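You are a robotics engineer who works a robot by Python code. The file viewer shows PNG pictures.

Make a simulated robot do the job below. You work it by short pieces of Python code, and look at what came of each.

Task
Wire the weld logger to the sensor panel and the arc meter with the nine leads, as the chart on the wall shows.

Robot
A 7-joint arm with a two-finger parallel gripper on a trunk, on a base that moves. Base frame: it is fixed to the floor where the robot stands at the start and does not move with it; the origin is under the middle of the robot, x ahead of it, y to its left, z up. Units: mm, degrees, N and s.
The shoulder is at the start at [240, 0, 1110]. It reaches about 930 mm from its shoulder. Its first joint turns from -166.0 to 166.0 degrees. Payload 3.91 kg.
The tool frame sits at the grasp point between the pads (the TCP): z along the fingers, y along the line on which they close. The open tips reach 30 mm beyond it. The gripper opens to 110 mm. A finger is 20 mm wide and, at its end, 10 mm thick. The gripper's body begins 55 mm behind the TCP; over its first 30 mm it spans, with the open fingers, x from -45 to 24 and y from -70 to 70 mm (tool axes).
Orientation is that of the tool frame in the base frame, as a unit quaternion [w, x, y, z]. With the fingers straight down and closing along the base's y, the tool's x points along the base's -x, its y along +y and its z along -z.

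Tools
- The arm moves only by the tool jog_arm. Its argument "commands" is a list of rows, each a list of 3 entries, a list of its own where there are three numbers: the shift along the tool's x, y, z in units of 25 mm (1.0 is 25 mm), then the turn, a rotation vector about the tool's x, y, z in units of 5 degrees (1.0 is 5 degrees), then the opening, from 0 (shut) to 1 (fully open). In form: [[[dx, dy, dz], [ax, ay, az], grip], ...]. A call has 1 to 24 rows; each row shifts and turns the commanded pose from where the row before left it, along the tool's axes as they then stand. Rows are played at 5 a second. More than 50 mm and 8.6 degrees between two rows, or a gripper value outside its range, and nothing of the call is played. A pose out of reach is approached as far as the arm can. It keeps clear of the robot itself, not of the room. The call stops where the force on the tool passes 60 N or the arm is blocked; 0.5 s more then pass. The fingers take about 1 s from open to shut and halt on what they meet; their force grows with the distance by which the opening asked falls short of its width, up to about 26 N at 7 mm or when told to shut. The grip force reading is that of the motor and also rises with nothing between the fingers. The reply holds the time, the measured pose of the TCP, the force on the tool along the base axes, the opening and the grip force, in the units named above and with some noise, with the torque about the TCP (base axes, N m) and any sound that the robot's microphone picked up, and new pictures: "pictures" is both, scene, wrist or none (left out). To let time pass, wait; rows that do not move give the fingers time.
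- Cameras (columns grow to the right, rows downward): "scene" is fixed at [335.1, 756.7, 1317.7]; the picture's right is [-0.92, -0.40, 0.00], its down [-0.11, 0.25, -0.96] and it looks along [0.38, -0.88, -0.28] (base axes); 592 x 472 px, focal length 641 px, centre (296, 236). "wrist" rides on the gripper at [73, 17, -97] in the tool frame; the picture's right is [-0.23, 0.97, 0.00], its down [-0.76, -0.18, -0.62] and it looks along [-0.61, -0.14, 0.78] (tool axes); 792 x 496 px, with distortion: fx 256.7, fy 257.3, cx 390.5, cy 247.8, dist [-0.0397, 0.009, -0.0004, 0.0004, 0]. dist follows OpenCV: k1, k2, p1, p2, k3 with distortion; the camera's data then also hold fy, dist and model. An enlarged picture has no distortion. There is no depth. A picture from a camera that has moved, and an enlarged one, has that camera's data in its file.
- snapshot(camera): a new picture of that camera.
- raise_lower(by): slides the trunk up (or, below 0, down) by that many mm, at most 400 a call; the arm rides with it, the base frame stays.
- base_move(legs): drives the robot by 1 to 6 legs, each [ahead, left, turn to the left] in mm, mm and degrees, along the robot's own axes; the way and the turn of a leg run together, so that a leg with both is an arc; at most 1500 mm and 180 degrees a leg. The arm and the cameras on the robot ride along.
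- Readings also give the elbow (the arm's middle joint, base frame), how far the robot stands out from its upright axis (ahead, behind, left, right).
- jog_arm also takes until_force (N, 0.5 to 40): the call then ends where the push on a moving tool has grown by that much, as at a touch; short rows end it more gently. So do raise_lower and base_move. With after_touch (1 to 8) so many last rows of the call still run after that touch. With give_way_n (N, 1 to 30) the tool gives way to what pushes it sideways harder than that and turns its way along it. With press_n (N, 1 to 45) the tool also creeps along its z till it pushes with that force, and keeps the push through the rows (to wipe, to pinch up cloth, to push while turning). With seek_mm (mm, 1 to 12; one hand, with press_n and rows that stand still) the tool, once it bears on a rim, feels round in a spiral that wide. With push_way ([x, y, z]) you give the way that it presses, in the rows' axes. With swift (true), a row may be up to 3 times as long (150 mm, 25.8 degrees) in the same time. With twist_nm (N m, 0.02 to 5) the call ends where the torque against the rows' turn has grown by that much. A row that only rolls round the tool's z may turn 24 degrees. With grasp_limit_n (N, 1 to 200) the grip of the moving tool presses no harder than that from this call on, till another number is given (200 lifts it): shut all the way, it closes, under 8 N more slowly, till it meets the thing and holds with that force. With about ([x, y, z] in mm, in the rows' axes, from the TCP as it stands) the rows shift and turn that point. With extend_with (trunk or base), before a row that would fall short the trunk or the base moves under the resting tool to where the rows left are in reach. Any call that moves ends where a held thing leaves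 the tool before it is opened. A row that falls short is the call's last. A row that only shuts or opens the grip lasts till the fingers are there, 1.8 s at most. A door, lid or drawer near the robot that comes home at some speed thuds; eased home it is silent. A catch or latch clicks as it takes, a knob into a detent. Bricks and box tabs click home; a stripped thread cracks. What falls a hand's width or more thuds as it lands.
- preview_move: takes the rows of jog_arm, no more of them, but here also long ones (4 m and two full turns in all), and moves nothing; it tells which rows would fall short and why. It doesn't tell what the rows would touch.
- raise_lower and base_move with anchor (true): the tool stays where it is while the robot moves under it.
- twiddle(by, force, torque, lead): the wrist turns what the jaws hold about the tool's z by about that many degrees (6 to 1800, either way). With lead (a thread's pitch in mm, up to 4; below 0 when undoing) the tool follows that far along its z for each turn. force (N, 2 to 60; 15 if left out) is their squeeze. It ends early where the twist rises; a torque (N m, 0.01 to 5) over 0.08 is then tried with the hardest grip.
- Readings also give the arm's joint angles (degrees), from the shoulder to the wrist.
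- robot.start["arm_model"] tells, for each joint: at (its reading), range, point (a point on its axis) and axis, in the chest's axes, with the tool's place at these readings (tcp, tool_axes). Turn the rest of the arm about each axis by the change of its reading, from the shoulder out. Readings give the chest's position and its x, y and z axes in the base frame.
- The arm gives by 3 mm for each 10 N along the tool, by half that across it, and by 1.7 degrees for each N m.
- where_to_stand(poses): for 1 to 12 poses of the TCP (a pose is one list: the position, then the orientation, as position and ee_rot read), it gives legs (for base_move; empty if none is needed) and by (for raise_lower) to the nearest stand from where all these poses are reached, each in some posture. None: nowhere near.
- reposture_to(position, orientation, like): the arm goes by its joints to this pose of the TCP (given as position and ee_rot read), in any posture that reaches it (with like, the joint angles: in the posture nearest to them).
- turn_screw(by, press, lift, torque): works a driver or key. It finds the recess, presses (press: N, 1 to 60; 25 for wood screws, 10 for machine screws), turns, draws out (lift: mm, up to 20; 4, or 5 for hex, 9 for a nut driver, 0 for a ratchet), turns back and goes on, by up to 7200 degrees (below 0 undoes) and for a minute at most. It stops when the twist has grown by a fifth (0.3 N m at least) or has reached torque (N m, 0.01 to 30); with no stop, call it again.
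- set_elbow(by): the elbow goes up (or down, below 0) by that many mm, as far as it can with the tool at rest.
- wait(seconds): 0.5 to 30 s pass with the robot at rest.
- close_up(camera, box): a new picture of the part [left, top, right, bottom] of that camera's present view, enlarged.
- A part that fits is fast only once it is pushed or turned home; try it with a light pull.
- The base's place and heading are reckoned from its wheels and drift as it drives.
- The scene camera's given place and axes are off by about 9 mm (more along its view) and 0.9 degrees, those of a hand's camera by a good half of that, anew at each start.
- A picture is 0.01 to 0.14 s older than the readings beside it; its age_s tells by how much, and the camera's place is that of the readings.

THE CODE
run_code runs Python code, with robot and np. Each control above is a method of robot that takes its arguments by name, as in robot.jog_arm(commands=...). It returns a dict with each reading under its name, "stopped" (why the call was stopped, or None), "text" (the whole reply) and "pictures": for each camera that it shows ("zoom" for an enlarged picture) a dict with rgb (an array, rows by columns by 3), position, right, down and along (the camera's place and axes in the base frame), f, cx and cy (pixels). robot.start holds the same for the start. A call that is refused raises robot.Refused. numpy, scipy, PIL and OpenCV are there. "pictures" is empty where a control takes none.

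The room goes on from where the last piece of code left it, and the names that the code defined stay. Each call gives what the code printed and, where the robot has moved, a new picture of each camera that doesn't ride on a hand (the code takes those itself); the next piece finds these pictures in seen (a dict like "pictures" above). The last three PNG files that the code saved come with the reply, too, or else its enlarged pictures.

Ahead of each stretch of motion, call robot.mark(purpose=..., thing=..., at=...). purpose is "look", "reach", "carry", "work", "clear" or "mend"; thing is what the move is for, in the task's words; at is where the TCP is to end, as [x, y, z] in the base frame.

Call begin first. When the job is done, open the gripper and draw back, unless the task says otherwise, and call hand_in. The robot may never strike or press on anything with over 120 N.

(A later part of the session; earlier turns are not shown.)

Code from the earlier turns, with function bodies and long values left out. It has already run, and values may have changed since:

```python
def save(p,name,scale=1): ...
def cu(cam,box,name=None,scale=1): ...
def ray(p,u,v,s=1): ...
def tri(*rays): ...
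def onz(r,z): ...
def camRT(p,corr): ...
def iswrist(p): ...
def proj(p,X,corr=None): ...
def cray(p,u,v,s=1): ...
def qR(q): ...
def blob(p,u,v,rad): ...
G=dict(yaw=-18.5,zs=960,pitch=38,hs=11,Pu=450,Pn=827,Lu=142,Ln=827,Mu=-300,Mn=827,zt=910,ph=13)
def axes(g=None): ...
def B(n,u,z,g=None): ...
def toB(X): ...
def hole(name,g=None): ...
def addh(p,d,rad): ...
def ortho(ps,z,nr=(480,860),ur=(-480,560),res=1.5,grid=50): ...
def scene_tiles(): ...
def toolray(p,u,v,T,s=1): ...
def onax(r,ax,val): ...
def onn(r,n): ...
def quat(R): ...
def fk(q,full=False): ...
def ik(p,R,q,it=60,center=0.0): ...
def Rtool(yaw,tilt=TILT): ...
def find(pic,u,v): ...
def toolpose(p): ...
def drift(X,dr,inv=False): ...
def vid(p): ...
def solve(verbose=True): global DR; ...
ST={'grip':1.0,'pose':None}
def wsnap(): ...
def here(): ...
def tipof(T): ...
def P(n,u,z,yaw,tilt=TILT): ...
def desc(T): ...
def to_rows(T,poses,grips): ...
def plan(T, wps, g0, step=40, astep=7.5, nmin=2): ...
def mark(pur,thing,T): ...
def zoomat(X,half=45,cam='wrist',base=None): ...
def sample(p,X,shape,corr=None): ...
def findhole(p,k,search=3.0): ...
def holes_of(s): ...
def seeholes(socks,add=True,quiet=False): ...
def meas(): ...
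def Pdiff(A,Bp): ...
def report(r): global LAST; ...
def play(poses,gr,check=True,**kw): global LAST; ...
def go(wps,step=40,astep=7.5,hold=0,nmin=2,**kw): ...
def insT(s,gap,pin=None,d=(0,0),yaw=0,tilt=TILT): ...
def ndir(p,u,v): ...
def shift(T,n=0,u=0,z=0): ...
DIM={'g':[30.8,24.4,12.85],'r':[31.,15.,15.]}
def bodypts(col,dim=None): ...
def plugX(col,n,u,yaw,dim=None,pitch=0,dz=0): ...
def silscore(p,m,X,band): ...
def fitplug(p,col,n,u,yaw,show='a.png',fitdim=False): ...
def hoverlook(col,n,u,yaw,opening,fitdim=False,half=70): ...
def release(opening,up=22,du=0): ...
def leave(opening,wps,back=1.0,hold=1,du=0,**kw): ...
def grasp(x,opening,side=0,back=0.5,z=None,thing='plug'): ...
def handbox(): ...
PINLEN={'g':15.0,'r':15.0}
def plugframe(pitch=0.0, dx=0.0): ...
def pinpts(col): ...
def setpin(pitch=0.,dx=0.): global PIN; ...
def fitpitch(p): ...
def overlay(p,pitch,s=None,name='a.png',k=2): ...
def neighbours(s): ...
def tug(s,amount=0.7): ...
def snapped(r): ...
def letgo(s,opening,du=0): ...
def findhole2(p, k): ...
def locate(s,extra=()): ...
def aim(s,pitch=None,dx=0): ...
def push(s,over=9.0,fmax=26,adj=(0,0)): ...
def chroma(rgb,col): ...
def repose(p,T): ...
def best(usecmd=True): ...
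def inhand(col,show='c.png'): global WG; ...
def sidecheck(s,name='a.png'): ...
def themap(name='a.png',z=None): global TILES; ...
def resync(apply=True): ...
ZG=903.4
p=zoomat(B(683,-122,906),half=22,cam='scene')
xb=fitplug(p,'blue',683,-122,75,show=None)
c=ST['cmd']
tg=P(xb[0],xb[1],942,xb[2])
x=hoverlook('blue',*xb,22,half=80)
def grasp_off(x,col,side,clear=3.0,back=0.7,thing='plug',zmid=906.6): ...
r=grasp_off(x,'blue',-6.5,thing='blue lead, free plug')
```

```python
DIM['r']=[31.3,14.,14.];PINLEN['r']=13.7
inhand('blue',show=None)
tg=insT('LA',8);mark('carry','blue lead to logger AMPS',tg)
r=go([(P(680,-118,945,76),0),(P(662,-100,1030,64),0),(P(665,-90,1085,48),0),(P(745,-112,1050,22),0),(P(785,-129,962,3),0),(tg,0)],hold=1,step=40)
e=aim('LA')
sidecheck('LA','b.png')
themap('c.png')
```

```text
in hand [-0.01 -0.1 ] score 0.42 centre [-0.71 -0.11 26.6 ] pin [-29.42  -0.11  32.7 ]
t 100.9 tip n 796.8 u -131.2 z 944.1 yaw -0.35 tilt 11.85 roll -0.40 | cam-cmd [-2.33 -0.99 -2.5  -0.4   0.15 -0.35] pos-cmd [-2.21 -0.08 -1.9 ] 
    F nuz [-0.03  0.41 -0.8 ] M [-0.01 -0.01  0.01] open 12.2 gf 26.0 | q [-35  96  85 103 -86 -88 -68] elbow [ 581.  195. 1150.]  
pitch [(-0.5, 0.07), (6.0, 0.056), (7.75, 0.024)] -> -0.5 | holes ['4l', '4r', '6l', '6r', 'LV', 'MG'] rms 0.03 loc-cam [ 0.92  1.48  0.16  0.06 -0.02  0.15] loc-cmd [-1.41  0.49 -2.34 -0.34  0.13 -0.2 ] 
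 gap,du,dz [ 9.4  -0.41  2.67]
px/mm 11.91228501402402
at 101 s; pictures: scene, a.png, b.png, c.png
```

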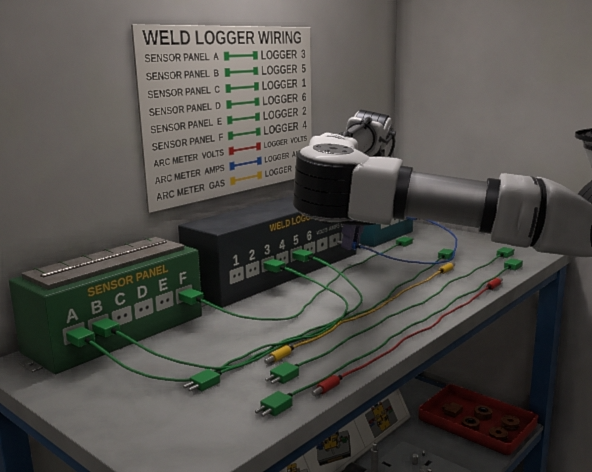

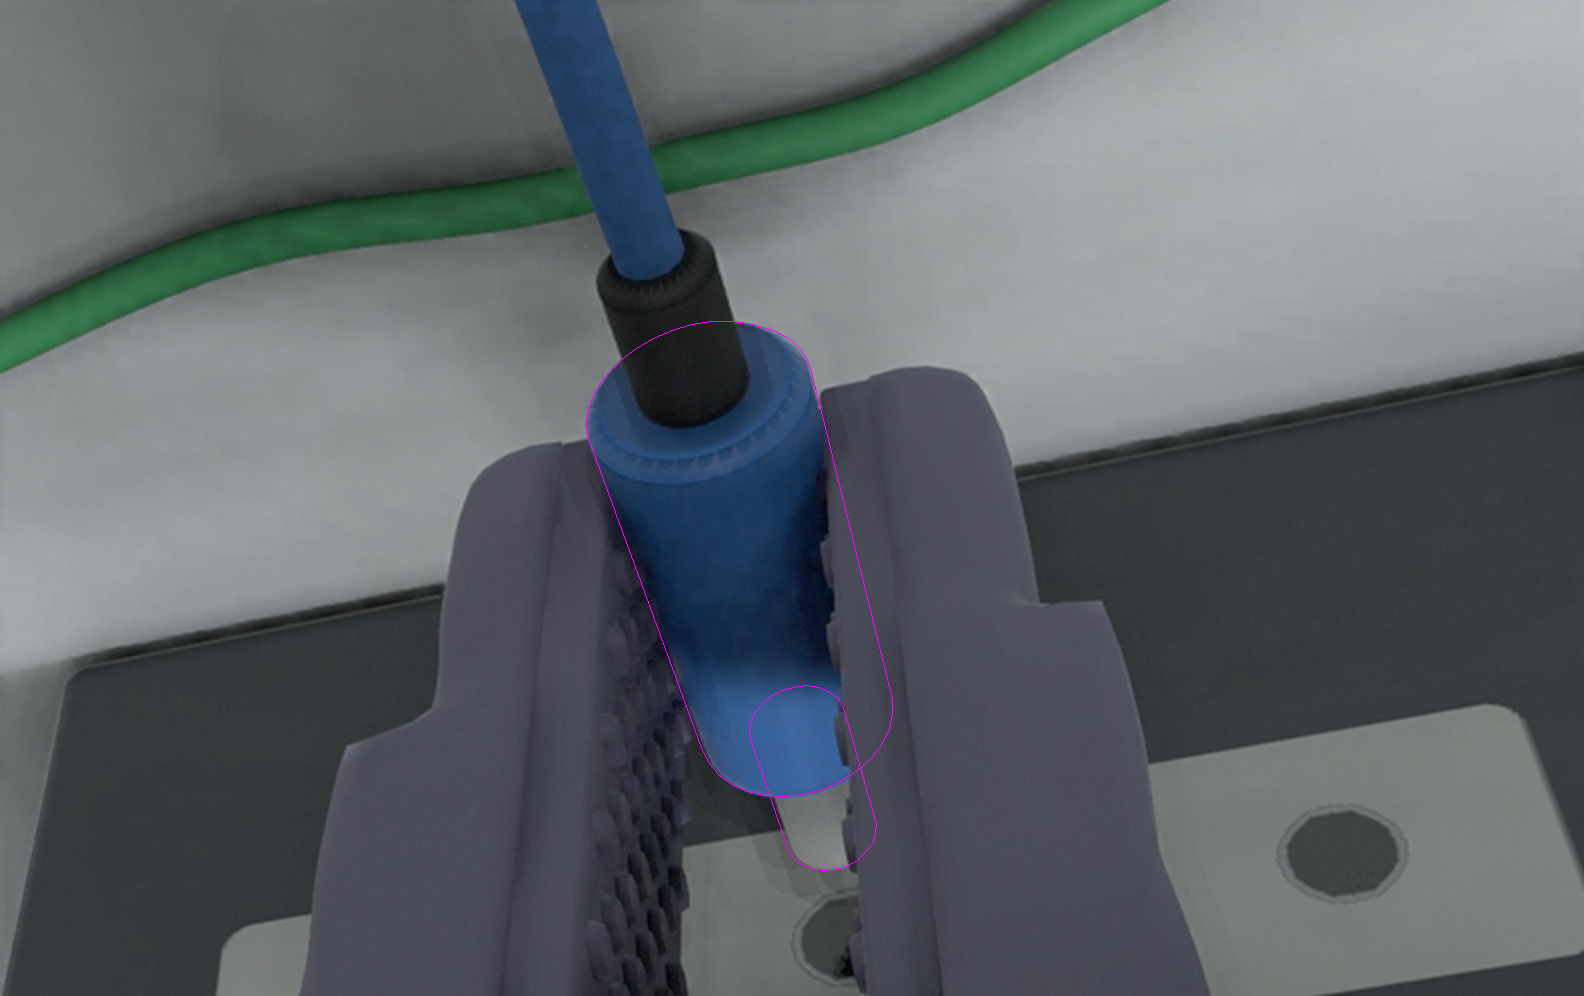

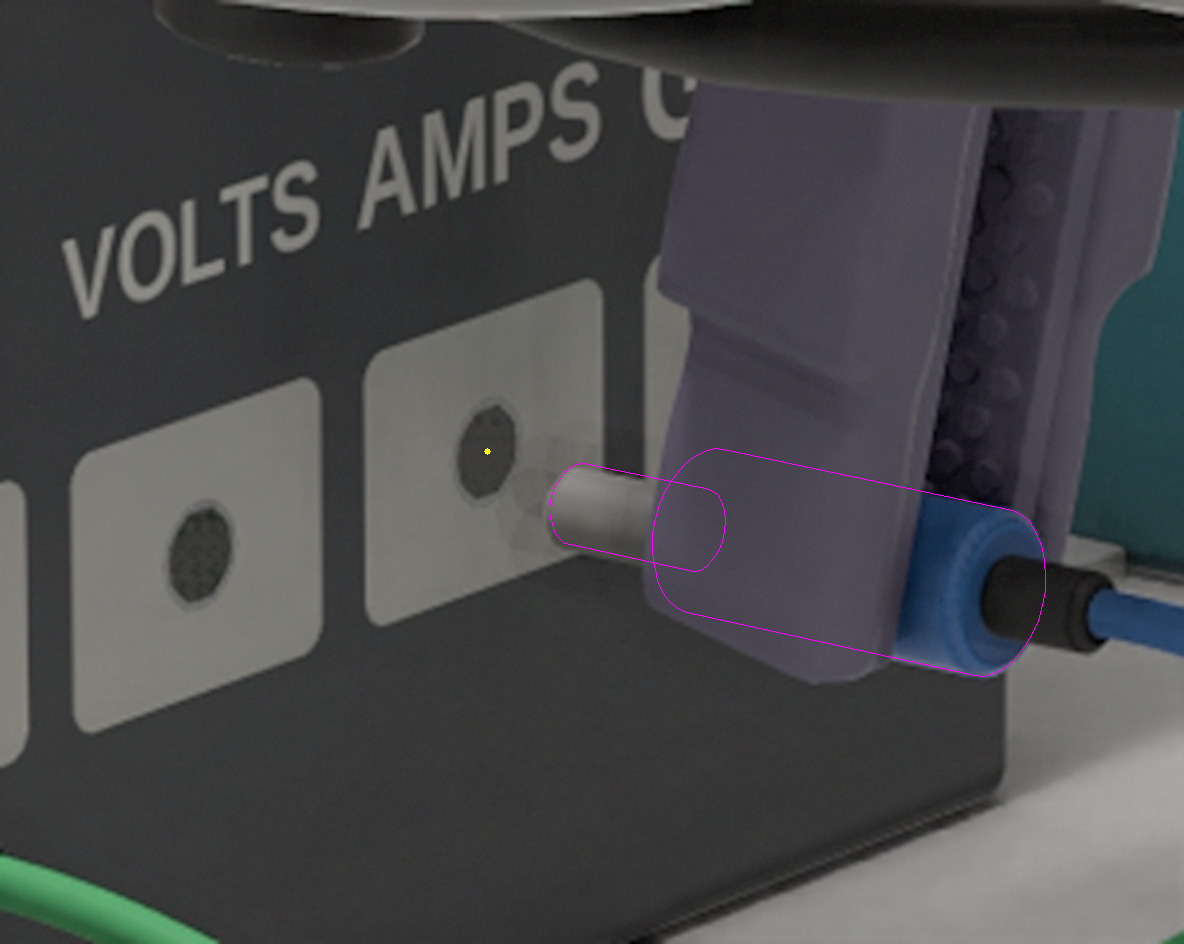

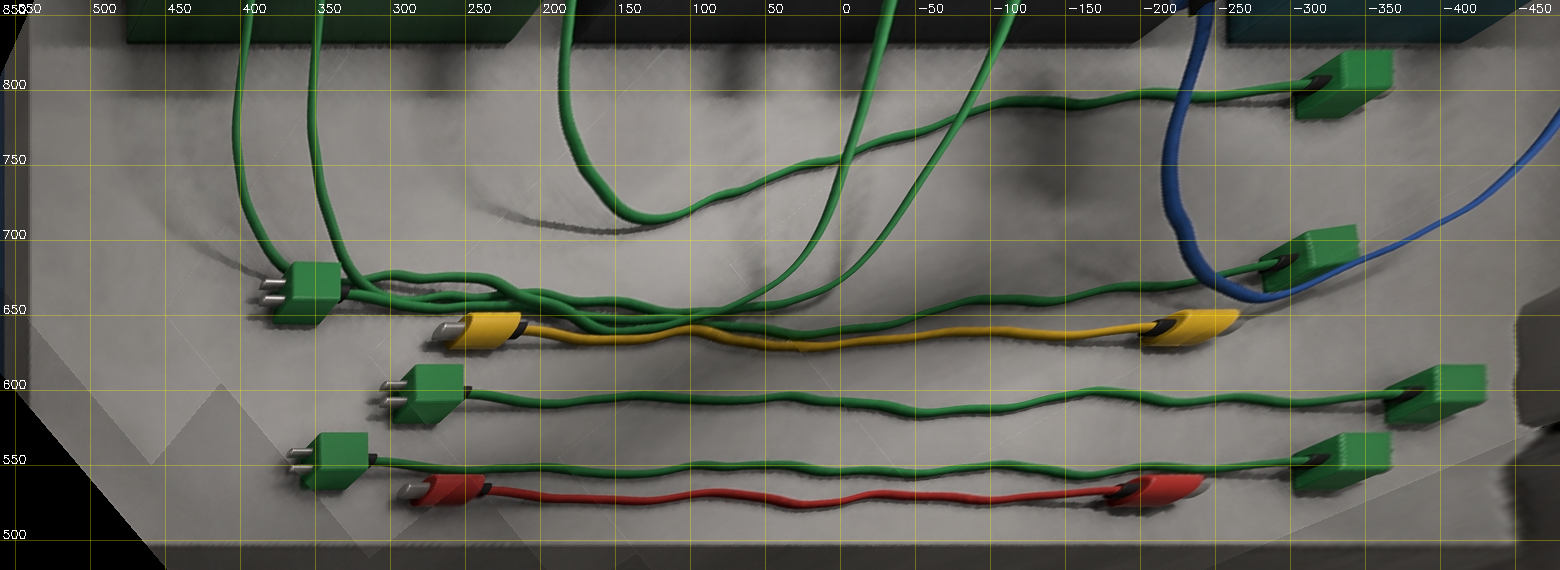

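```python
p=cu('scene',[385,215,485,295],'a.png',2)
save(wsnap(),'b.png',2)
p=cu('scene',[170,320,320,400],'c.png',2)
```

```text
at 101 s; pictures: a.png, b.png, c.png
```

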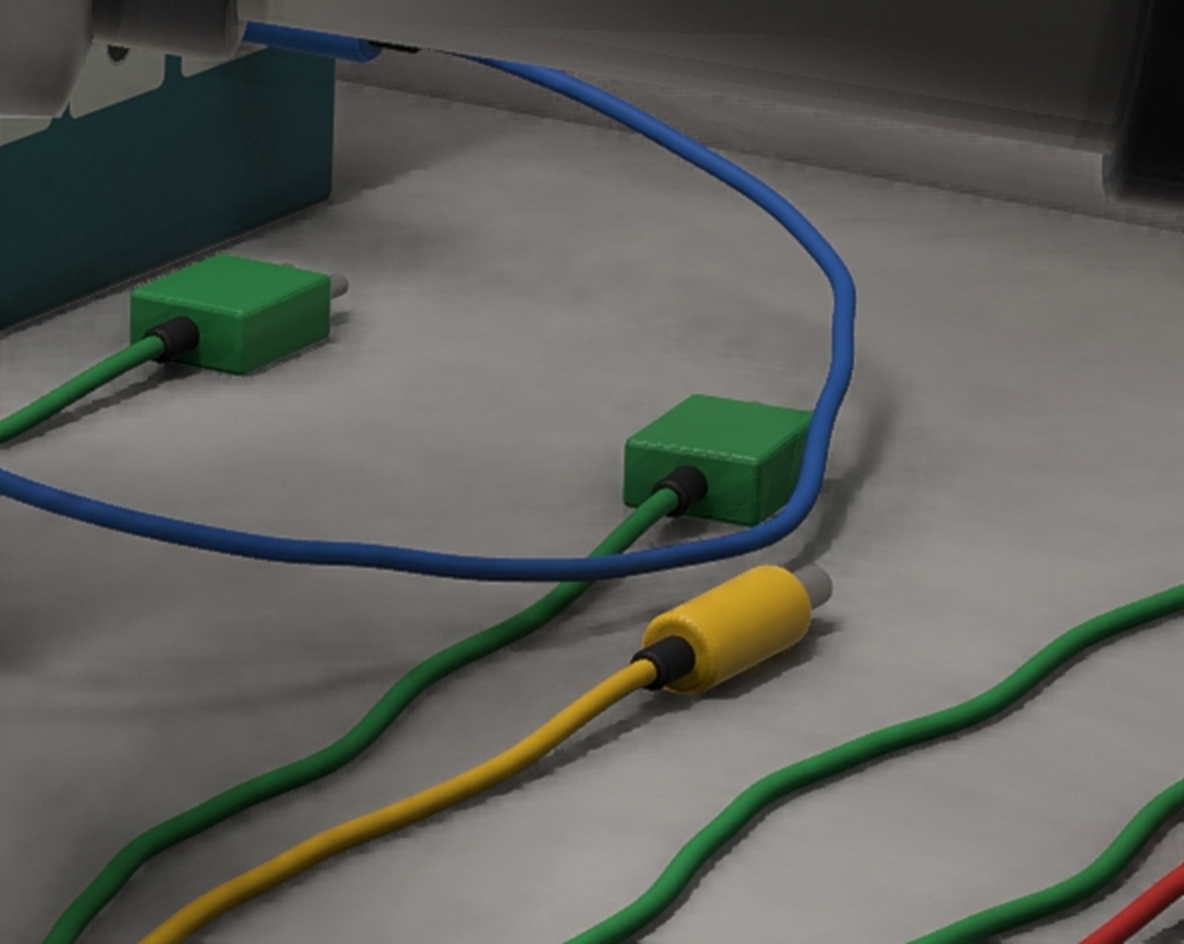

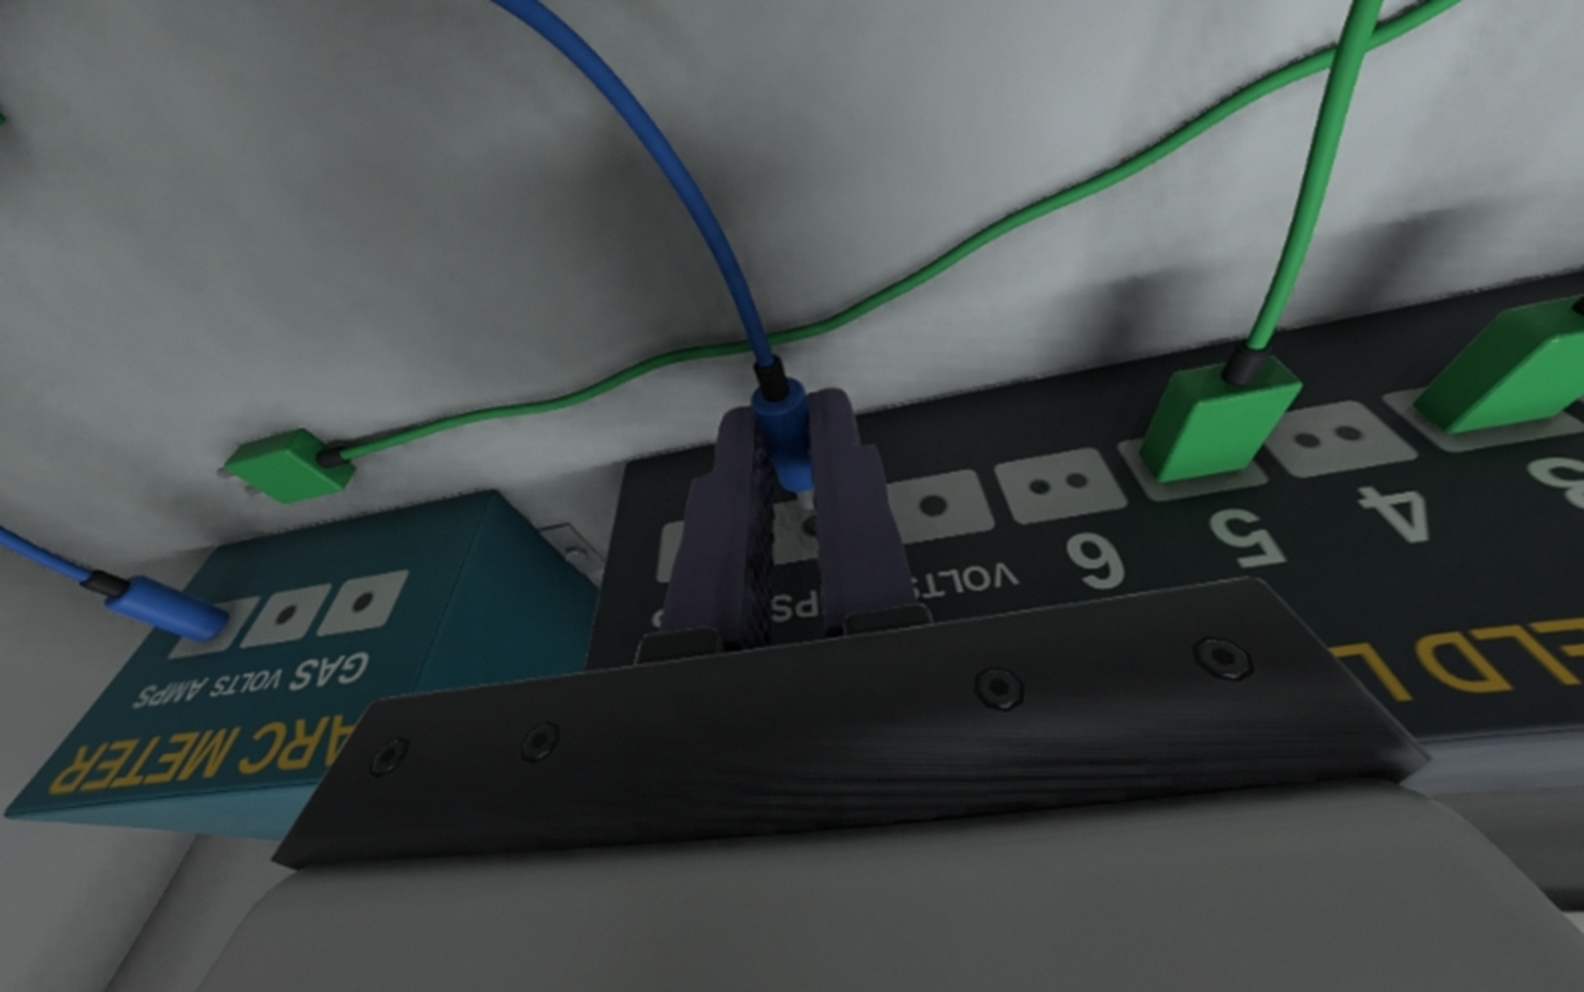

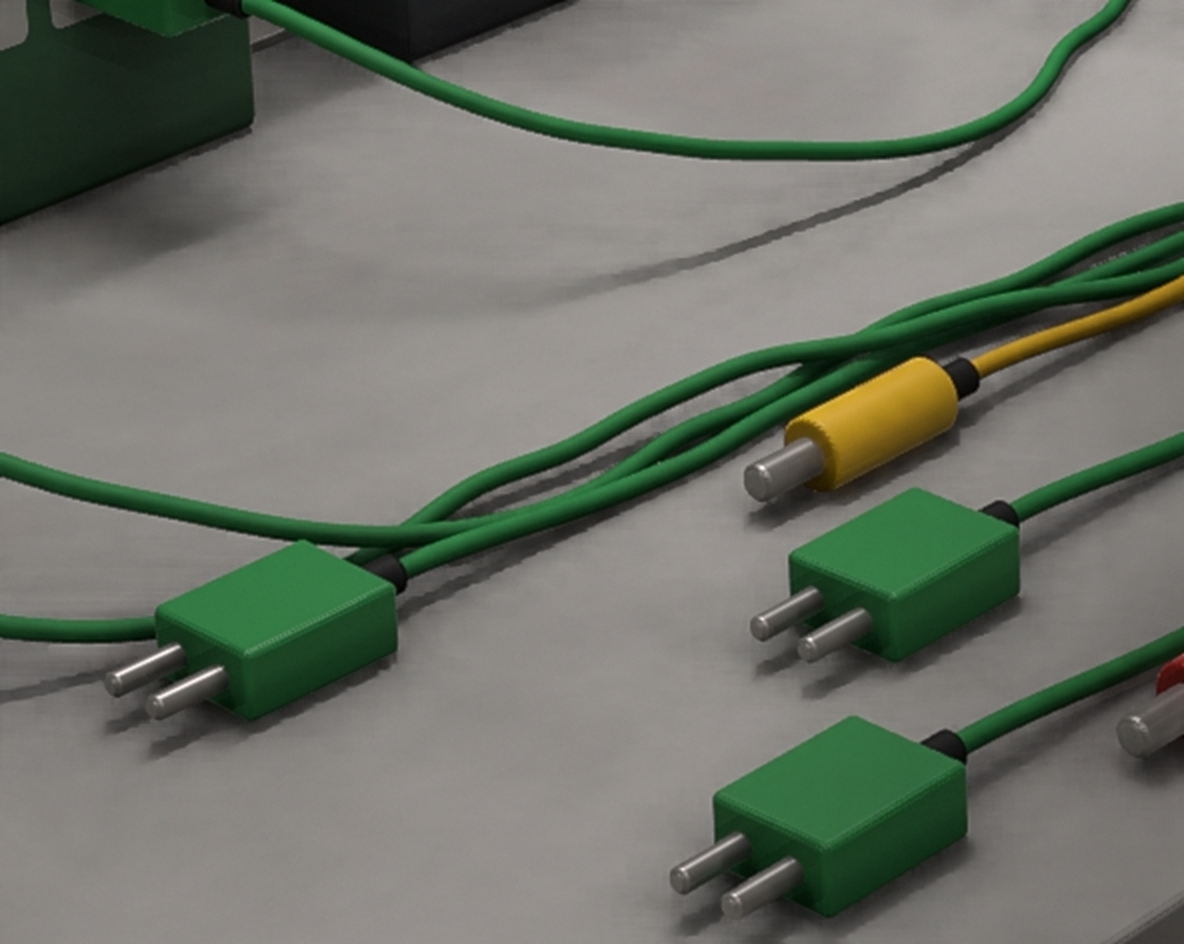

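```python
def nudge(s,fwd=4.0):
    e=ST['err'];c=ST['cmd'];lead=-Pdiff(ST['loc'],c)[:3]
    t=shift(c,n=fwd,u=e[1]-.5*lead[1],z=e[2]-.5*lead[2]);mark('carry',ST['thing']+' to '+s,t)
    play([t,t],[0,0]);return aim(s)
e=nudge('LA',3.5)
```

```text
t 101.3 tip n 800.8 u -129.1 z 946.1 yaw -0.02 tilt 11.81 roll -0.24 | cam-cmd [-1.88  1.21 -1.92 -0.24  0.19 -0.02] pos-cmd [ 0.27  1.28 -2.11] 
    F nuz [0.07 0.76 0.7 ] M [0.02 0.01 0.04] open 12.2 gf 26.1 | q [-35  96  85 102 -86 -89 -68] elbow [ 585.  191. 1151.]  
pitch [(-0.5, 0.181), (10.75, 0.124), (5.0, 0.055)] -> -0.5 | holes ['4l', '4r', '6l', '6r', 'LV', 'MG'] rms 0.04 loc-cam [ 1.   -1.    0.45 -0.1  -0.02 -0.07] loc-cmd [-0.88  0.21 -1.47 -0.35  0.17 -0.09] 
 gap,du,dz [ 5.37 -0.02  0.32]
at 101 s; pictures: scene, a.png
```

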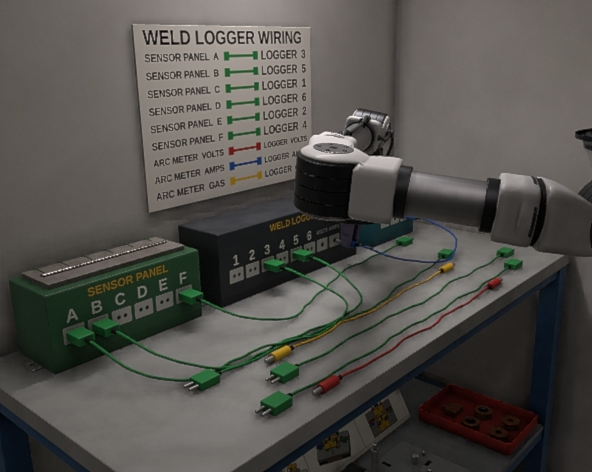

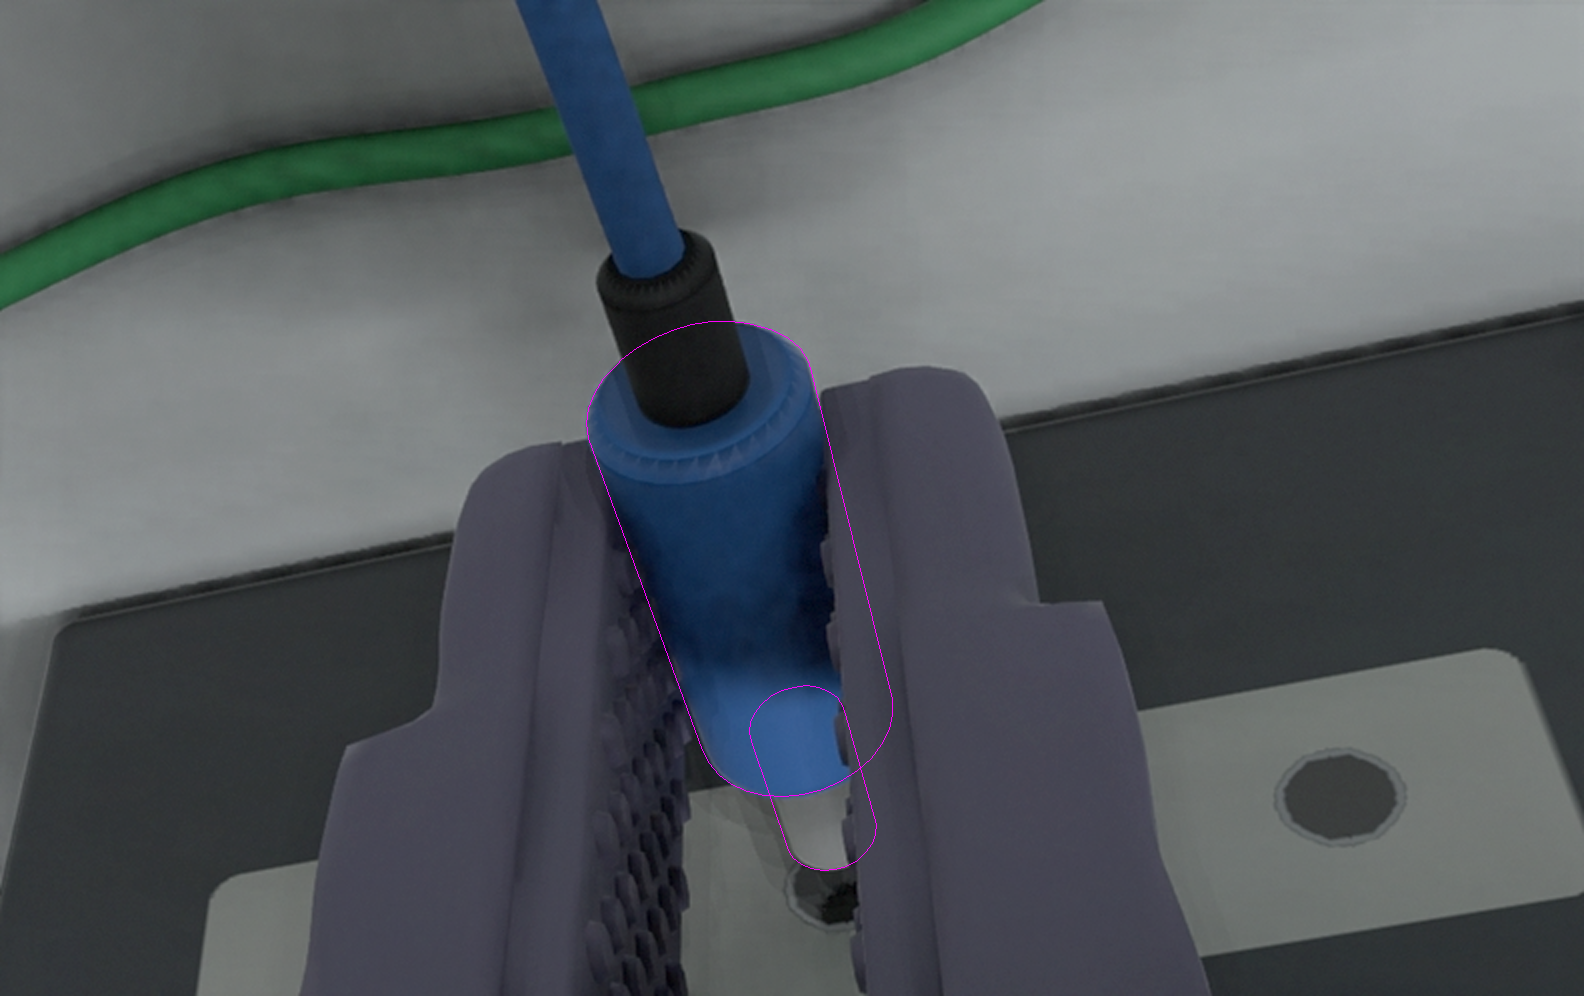

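```python
r=push('LA',over=8,fmax=32,adj=(0,0.3))
if snapped(r): r=tug('LA',1.2)
p=cu('scene',[330,205,490,300],'b.png',2)
themap()
```

```text
t 103.1 tip n 820.4 u -129.6 z 947.2 yaw -0.19 tilt 10.71 roll -0.11 | cam-cmd [-8.77  0.66 -0.7  -0.1   1.29 -0.19] pos-cmd [-8.09  0.12 -0.52] 
    F nuz [-19.46   3.81  -2.2 ] M [0.13 0.45 0.12] open 12.2 gf 26.1 | q [-32  96  85  96 -87 -89 -64] elbow [ 592.  178. 1148.]  ['heard: snap']
pin depth 13.6
t 104.0 tip n 820.6 u -128.7 z 947.6 yaw -0.10 tilt 12.19 roll -0.37 | cam-cmd [ 1.4   1.55 -0.3  -0.37 -0.19 -0.1 ] pos-cmd [ 2.13  1.03 -1.75] 
    F nuz [ 5.97 -1.19 -3.3 ] M [-0.06 -0.06 -0.05] open 12.2 gf 26.3 | q [-33  96  85  98 -85 -89 -65] elbow [ 591.  183. 1148.]  ['mean force: [5.24, -3.01, -2.96]']
moved back -0.3
at 104 s; pictures: scene, b.png, a.png
```

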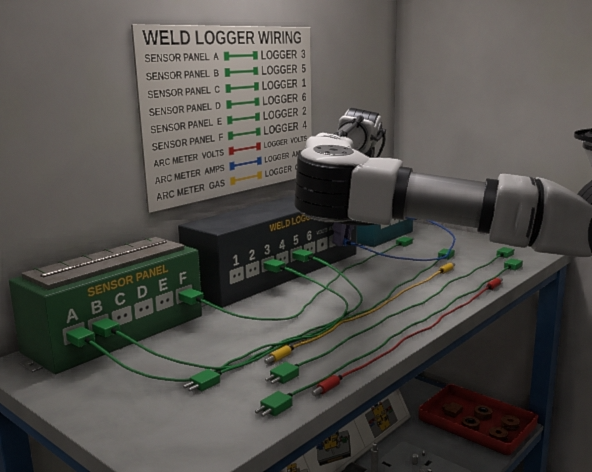

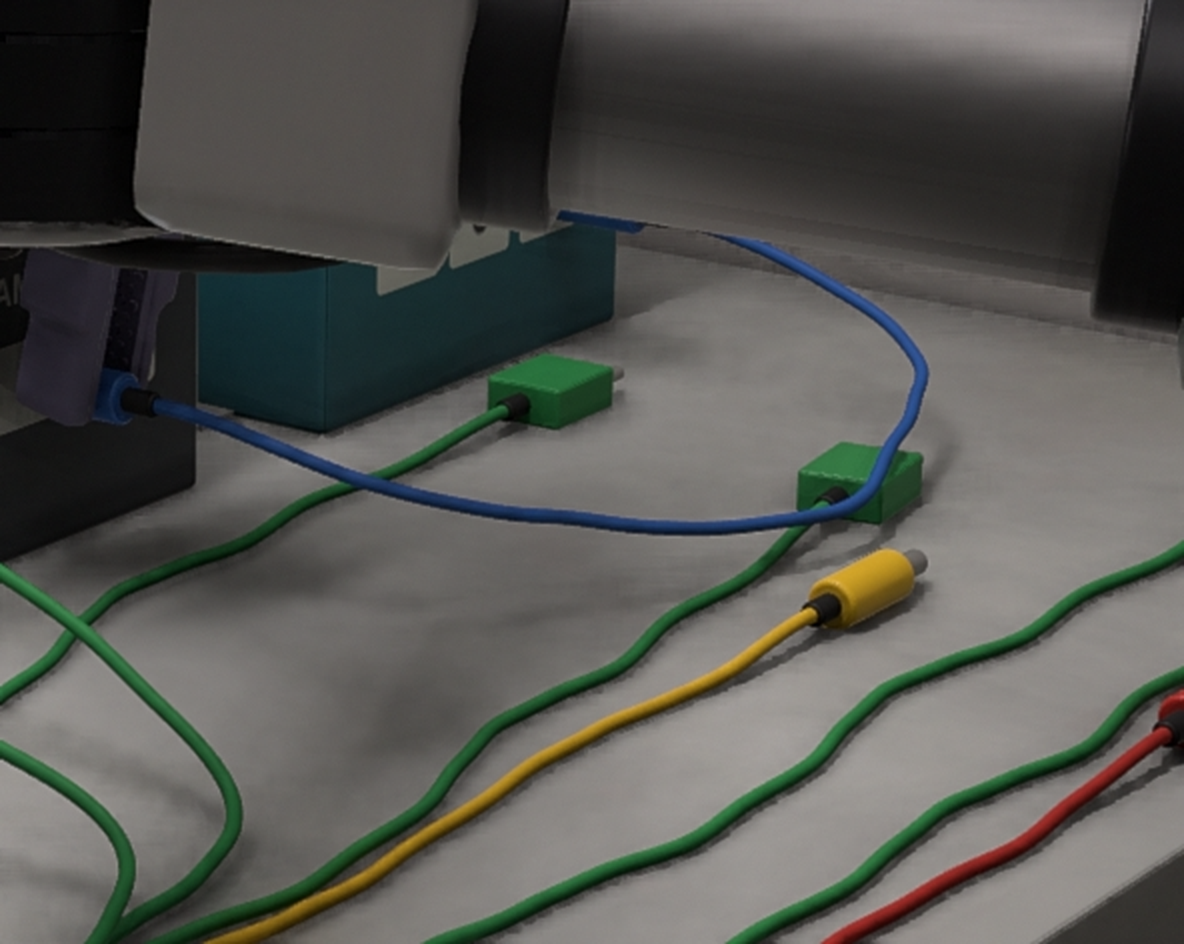

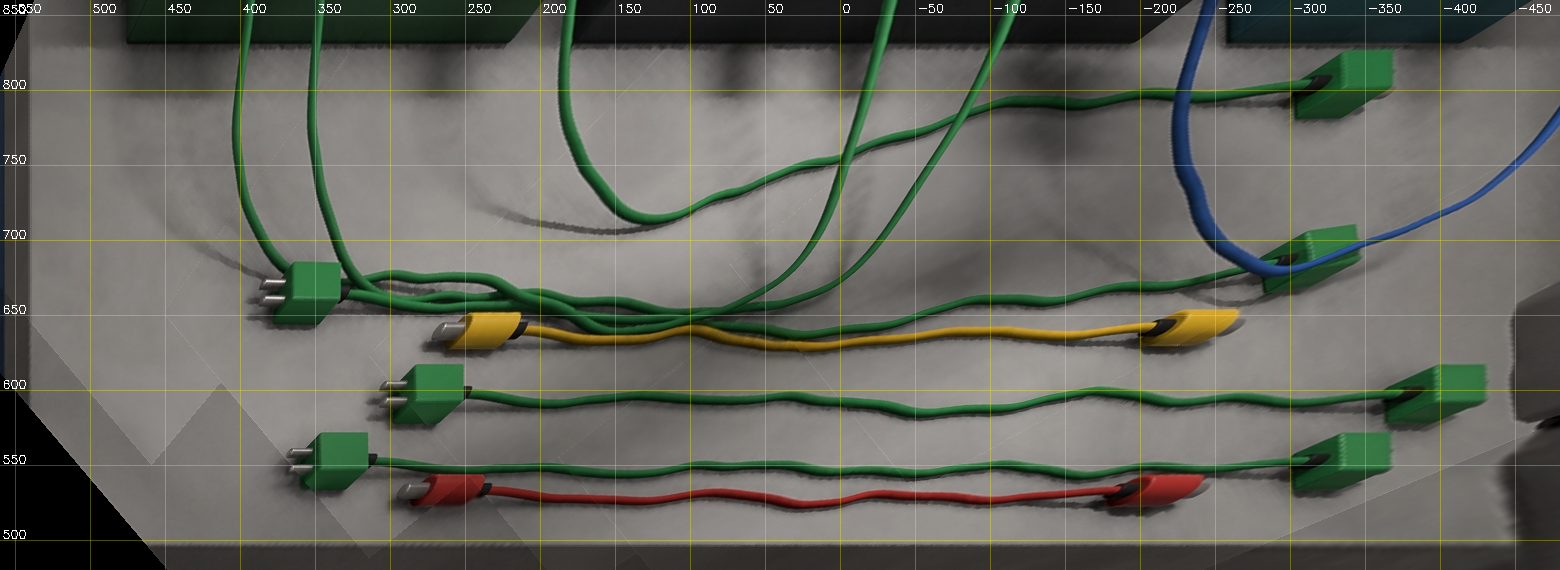

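```python
r=letgo('LA',25)
c=ST['cmd'];tg=P(655,357,942,90)
mark('reach','fourth green lead, left plug',tg)
r=go([(shift(c,n=-6,z=28),27),(P(760,30,1010,28),40),(P(665,325,990,83),50),(tg,56)],hold=1,step=44)
resync()
x=hoverlook('green',662.5,357,90,30,half=85)
p=zoomat(B(662,350,906),half=100)
save(np.hstack([ortho([p],G['zt']+2,(610,720),(290,410),res=6,grid=10),ortho([p],G['zt']+12.8,(610,720),(290,410),res=6,grid=10)]),'b.png')
p=cu('scene',[340,205,500,300],'c.png',2)
```

```text
t 104.8 tip n 817.5 u -128.7 z 948.3 yaw -0.11 tilt 11.97 roll -0.15 | cam-cmd [-2.74  1.58  0.35 -0.15  0.03 -0.11] pos-cmd [-0.66  0.23 -0.69] 
    F nuz [0.32 1.26 0.  ] M [-0.03  0.01  0.01] open 24.9 gf 0.1 | q [-33  96  85  98 -86 -89 -65] elbow [ 590.  181. 1147.]  
t 108.8 tip n 654.6 u 354.9 z 944.6 yaw 90.03 tilt 11.78 roll 0.07 | cam-cmd [-0.38 -2.1   2.59 -0.22  0.07  0.03] pos-cmd [ 0.74 -0.83  1.54] 
    F nuz [ 0.6  -0.22 -0.3 ] M [-0.01  0.01  0.  ] open 55.9 gf 0.0 | q [ -91   95   84  107  -85  -97 -105] elbow [ 304.  373. 1145.]  
offset [-0.52 -0.03 -0.25] [ 0.01  0.06 -0.05] n 10 rms 1.056138261070132
plug green [660.8  358.14  88.72] score 0.59
at 109 s; pictures: scene, a.png, b.png, c.png
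```

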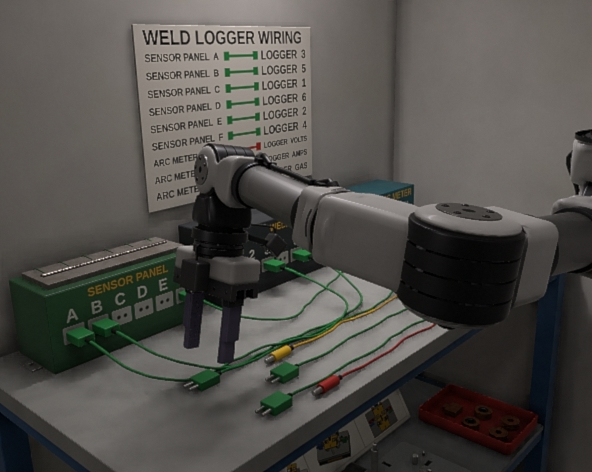

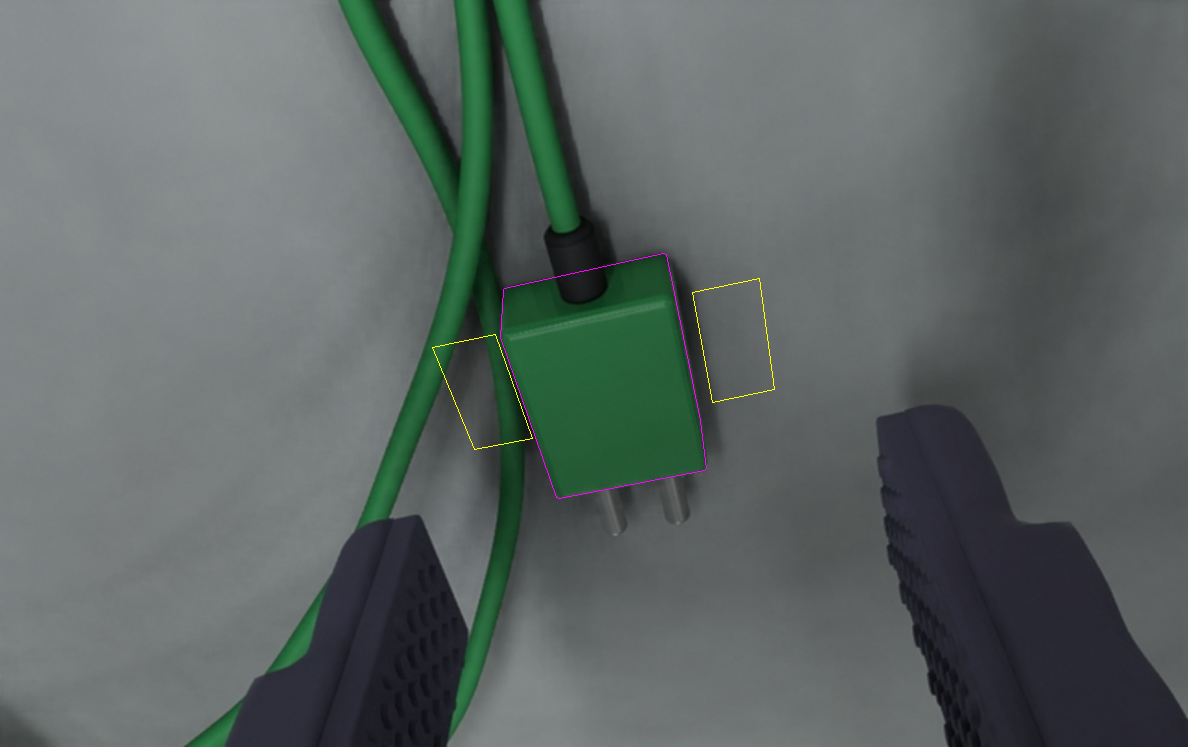

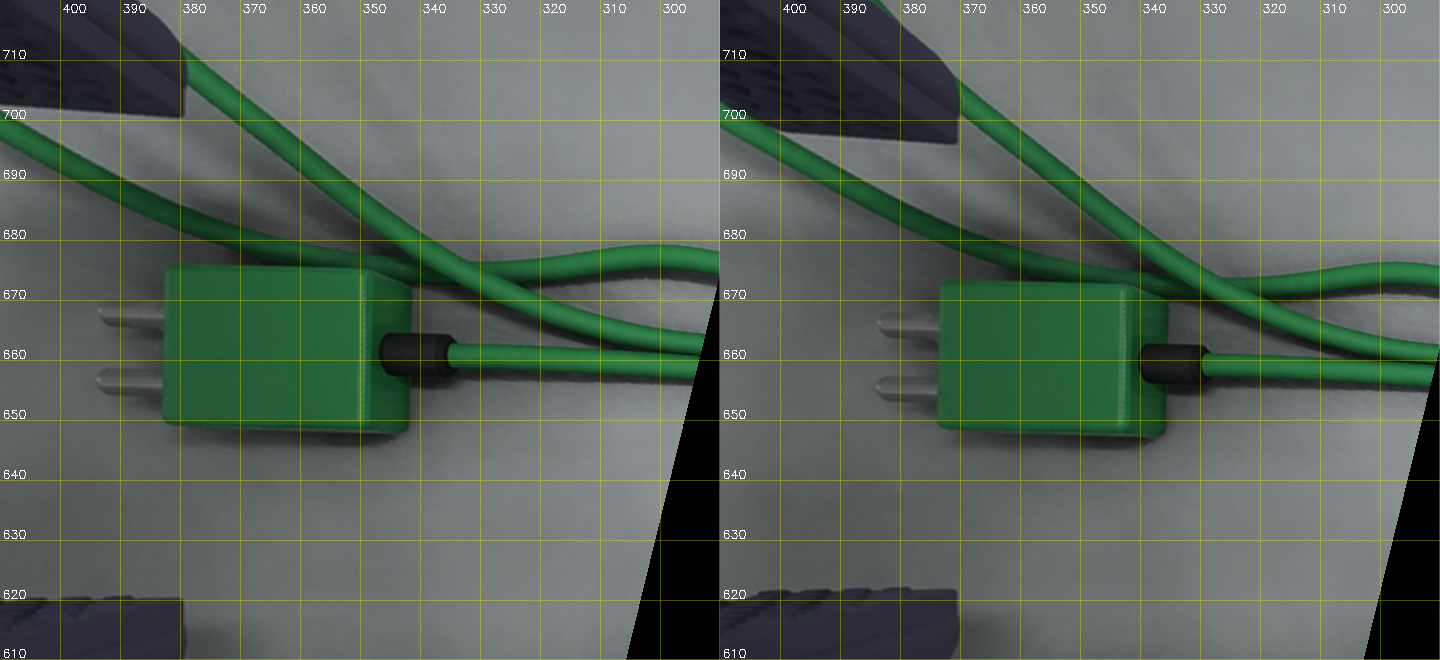

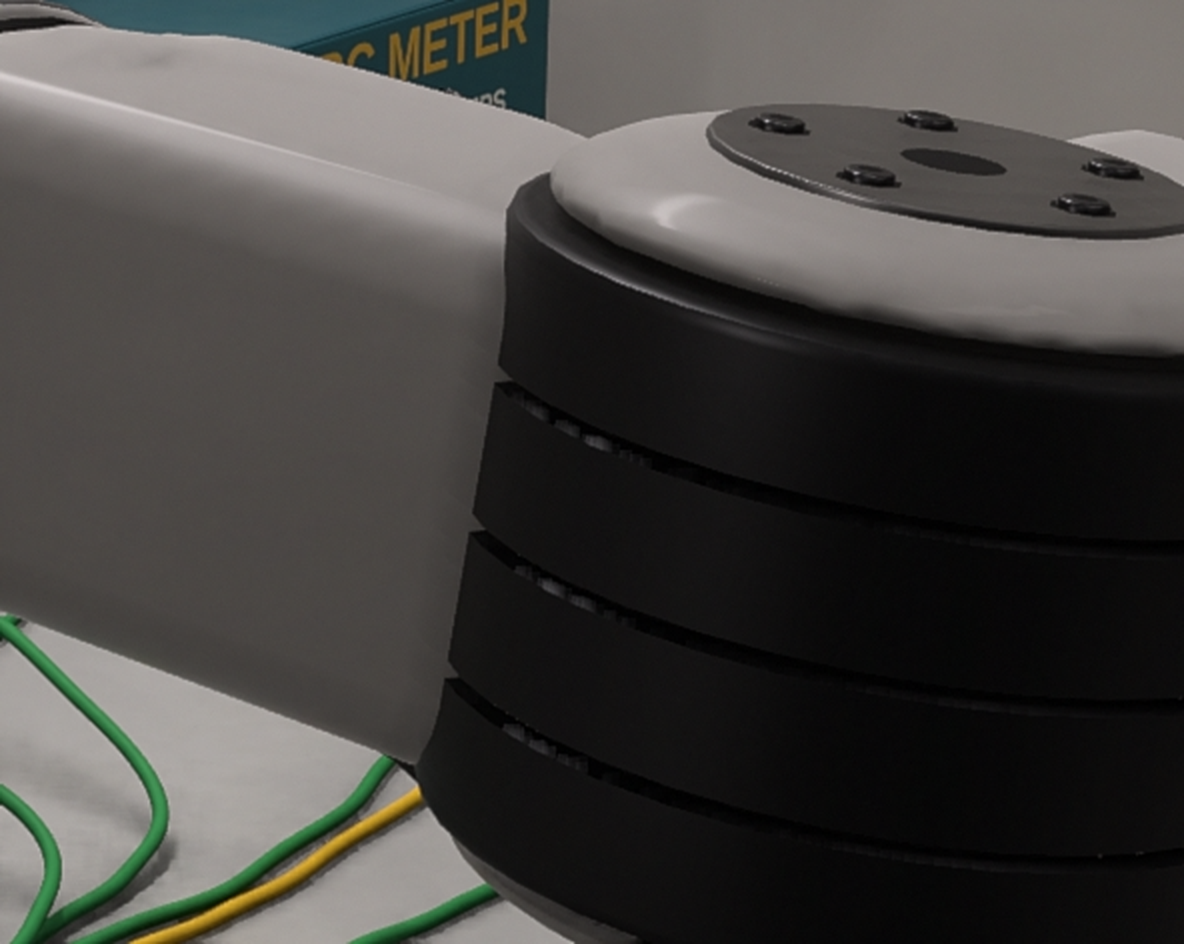

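```python
def draw_off(x,col,side,clear=2.5,back=0.7,thing='plug',zmid=906.6):
    n,u,yaw=x;a=np.radians(yaw);W=DIM['g' if col=='green' else 'r'][1]
    n+=-back*np.cos(a)-side*np.sin(a);u+=-back*np.sin(a)+side*np.cos(a)
    op=W+2*(abs(side)+clear);tg=P(n,u,ZG,yaw);mark('reach',thing,tg);ST['thing']=thing;ST['gt']=tg
    poses,gr=plan(ST['cmd'],[(P(n,u,922,yaw),op)],ST['grip'],step=18,astep=6,nmin=2)
    gr=[op/110]*len(gr)
    poses+=[P(n,u,916,yaw),P(n,u,911,yaw),P(n,u,zmid+.7,yaw),P(n,u,zmid,yaw),P(n,u,zmid,yaw)];gr+=[op/110]*4+[(W+3.5)/110]
    r=play(poses,gr);save(cu('wrist',[300,130,500,290]),'a.png',1.5);return r
def finish_grasp(d=(0,0,0)):
    tg=shift(ST['gt'],*d);return play([tg,tg],[ST['grip'],0])
r=draw_off(x,'green',14,back=0,thing='fourth green lead, left plug',zmid=906.3)
p=cu('scene',[160,340,250,412],'b.png',2)
```

```text
t 111.3 tip n 646.7 u 358.3 z 906.2 yaw 88.65 tilt 11.75 roll -0.01 | cam-cmd [-0.15 -0.12 -0.14 -0.25 -0.   -0.07] pos-cmd [ 1.19 -0.48  0.03] 
    F nuz [-0.16  0.47  0.8 ] M [ 0.03 -0.04  0.  ] open 28.3 gf 0.8 | q [ -92   92   87  109  -81  -95 -104] elbow [ 293.  376. 1125.]
at 111 s; pictures: scene, a.png, b.png
```

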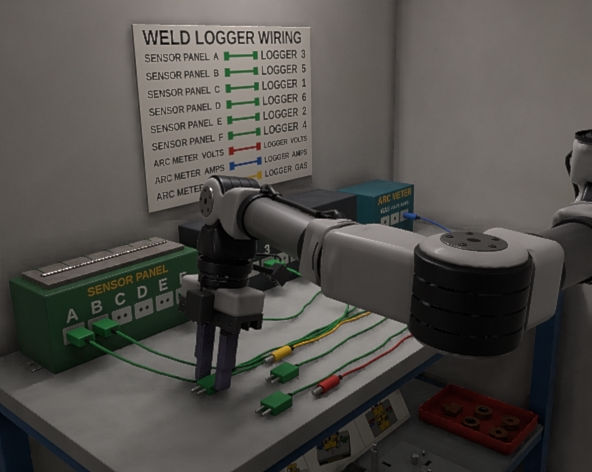

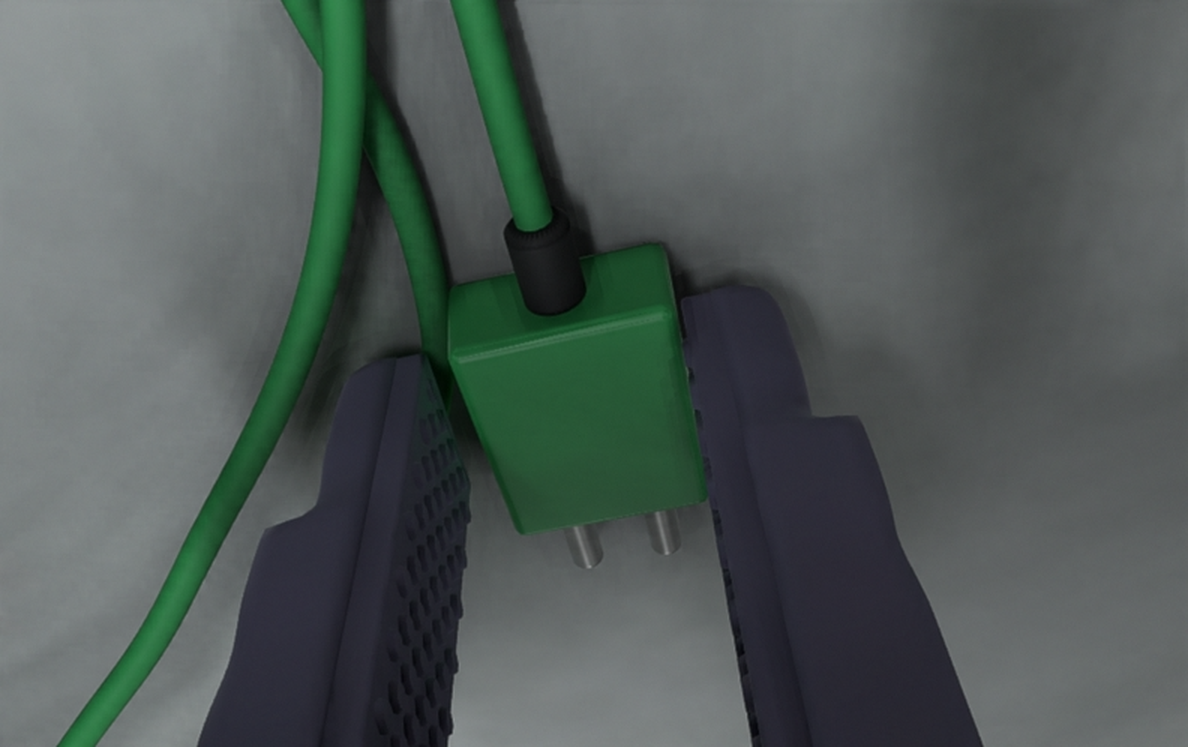

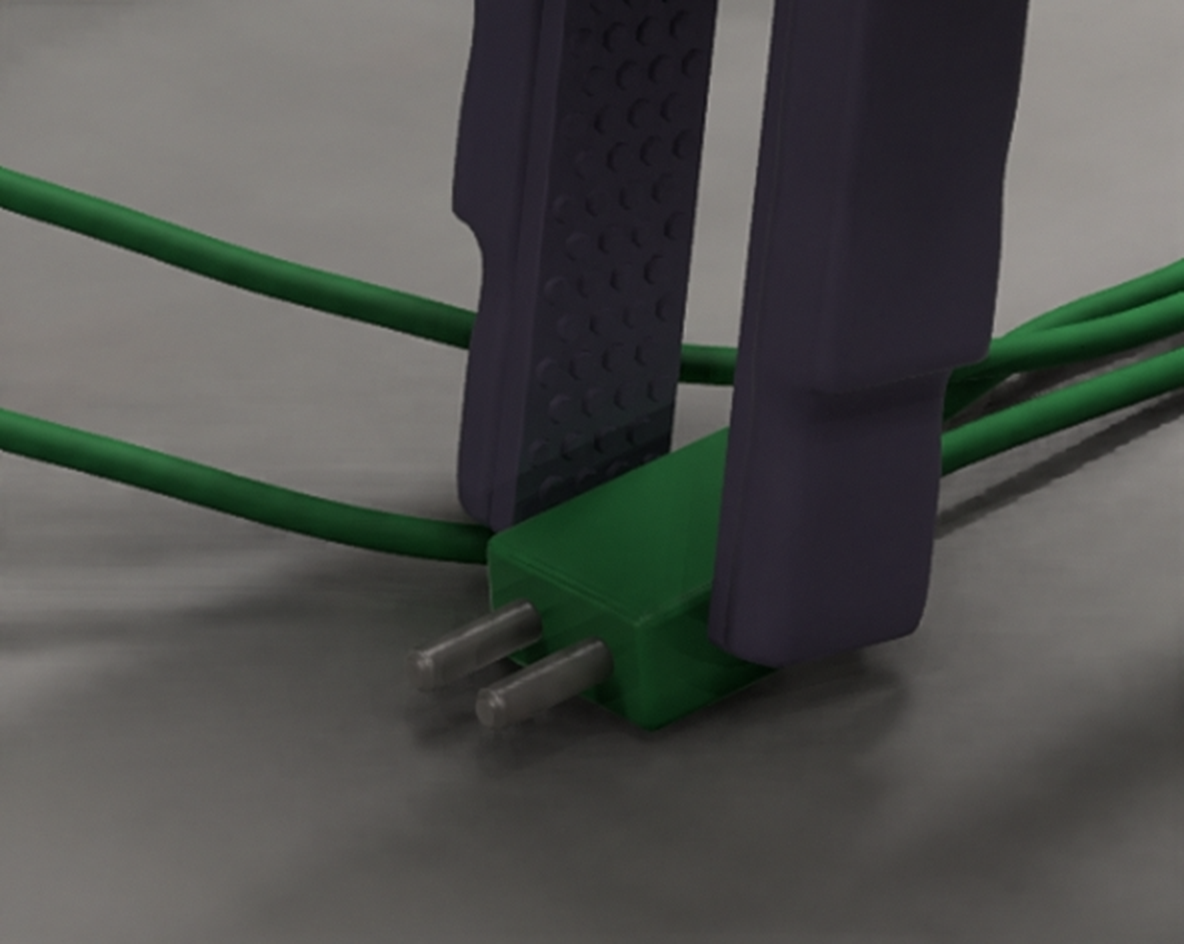

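```python
c=ST['cmd'];t=shift(c,n=-17,z=2.6)
mark('mend','fourth green lead, left plug',t)
r=play([shift(c,z=2.8),shift(c,n=-6,z=2.8),shift(c,n=-13,z=2.8),t],[ST['grip']]*4)
save(cu('wrist',[300,130,500,290]),'a.png',1.5);p=cu('scene',[160,340,250,412],'b.png',2)
```

```text
t 112.5 tip n 628.8 u 357.8 z 909.2 yaw 88.63 tilt 11.81 roll 0.00 | cam-cmd [-1.02 -0.63  0.27 -0.18  0.01 -0.09] pos-cmd [-0.38 -1.32 -0.07] 
    F nuz [ 0.63 -0.32  0.  ] M [-0.02 -0.02  0.02] open 28.1 gf 0.6 | q [ -95   92   87  112  -82  -95 -104] elbow [ 272.  378. 1125.]
at 113 s; pictures: scene, a.png, b.png
```

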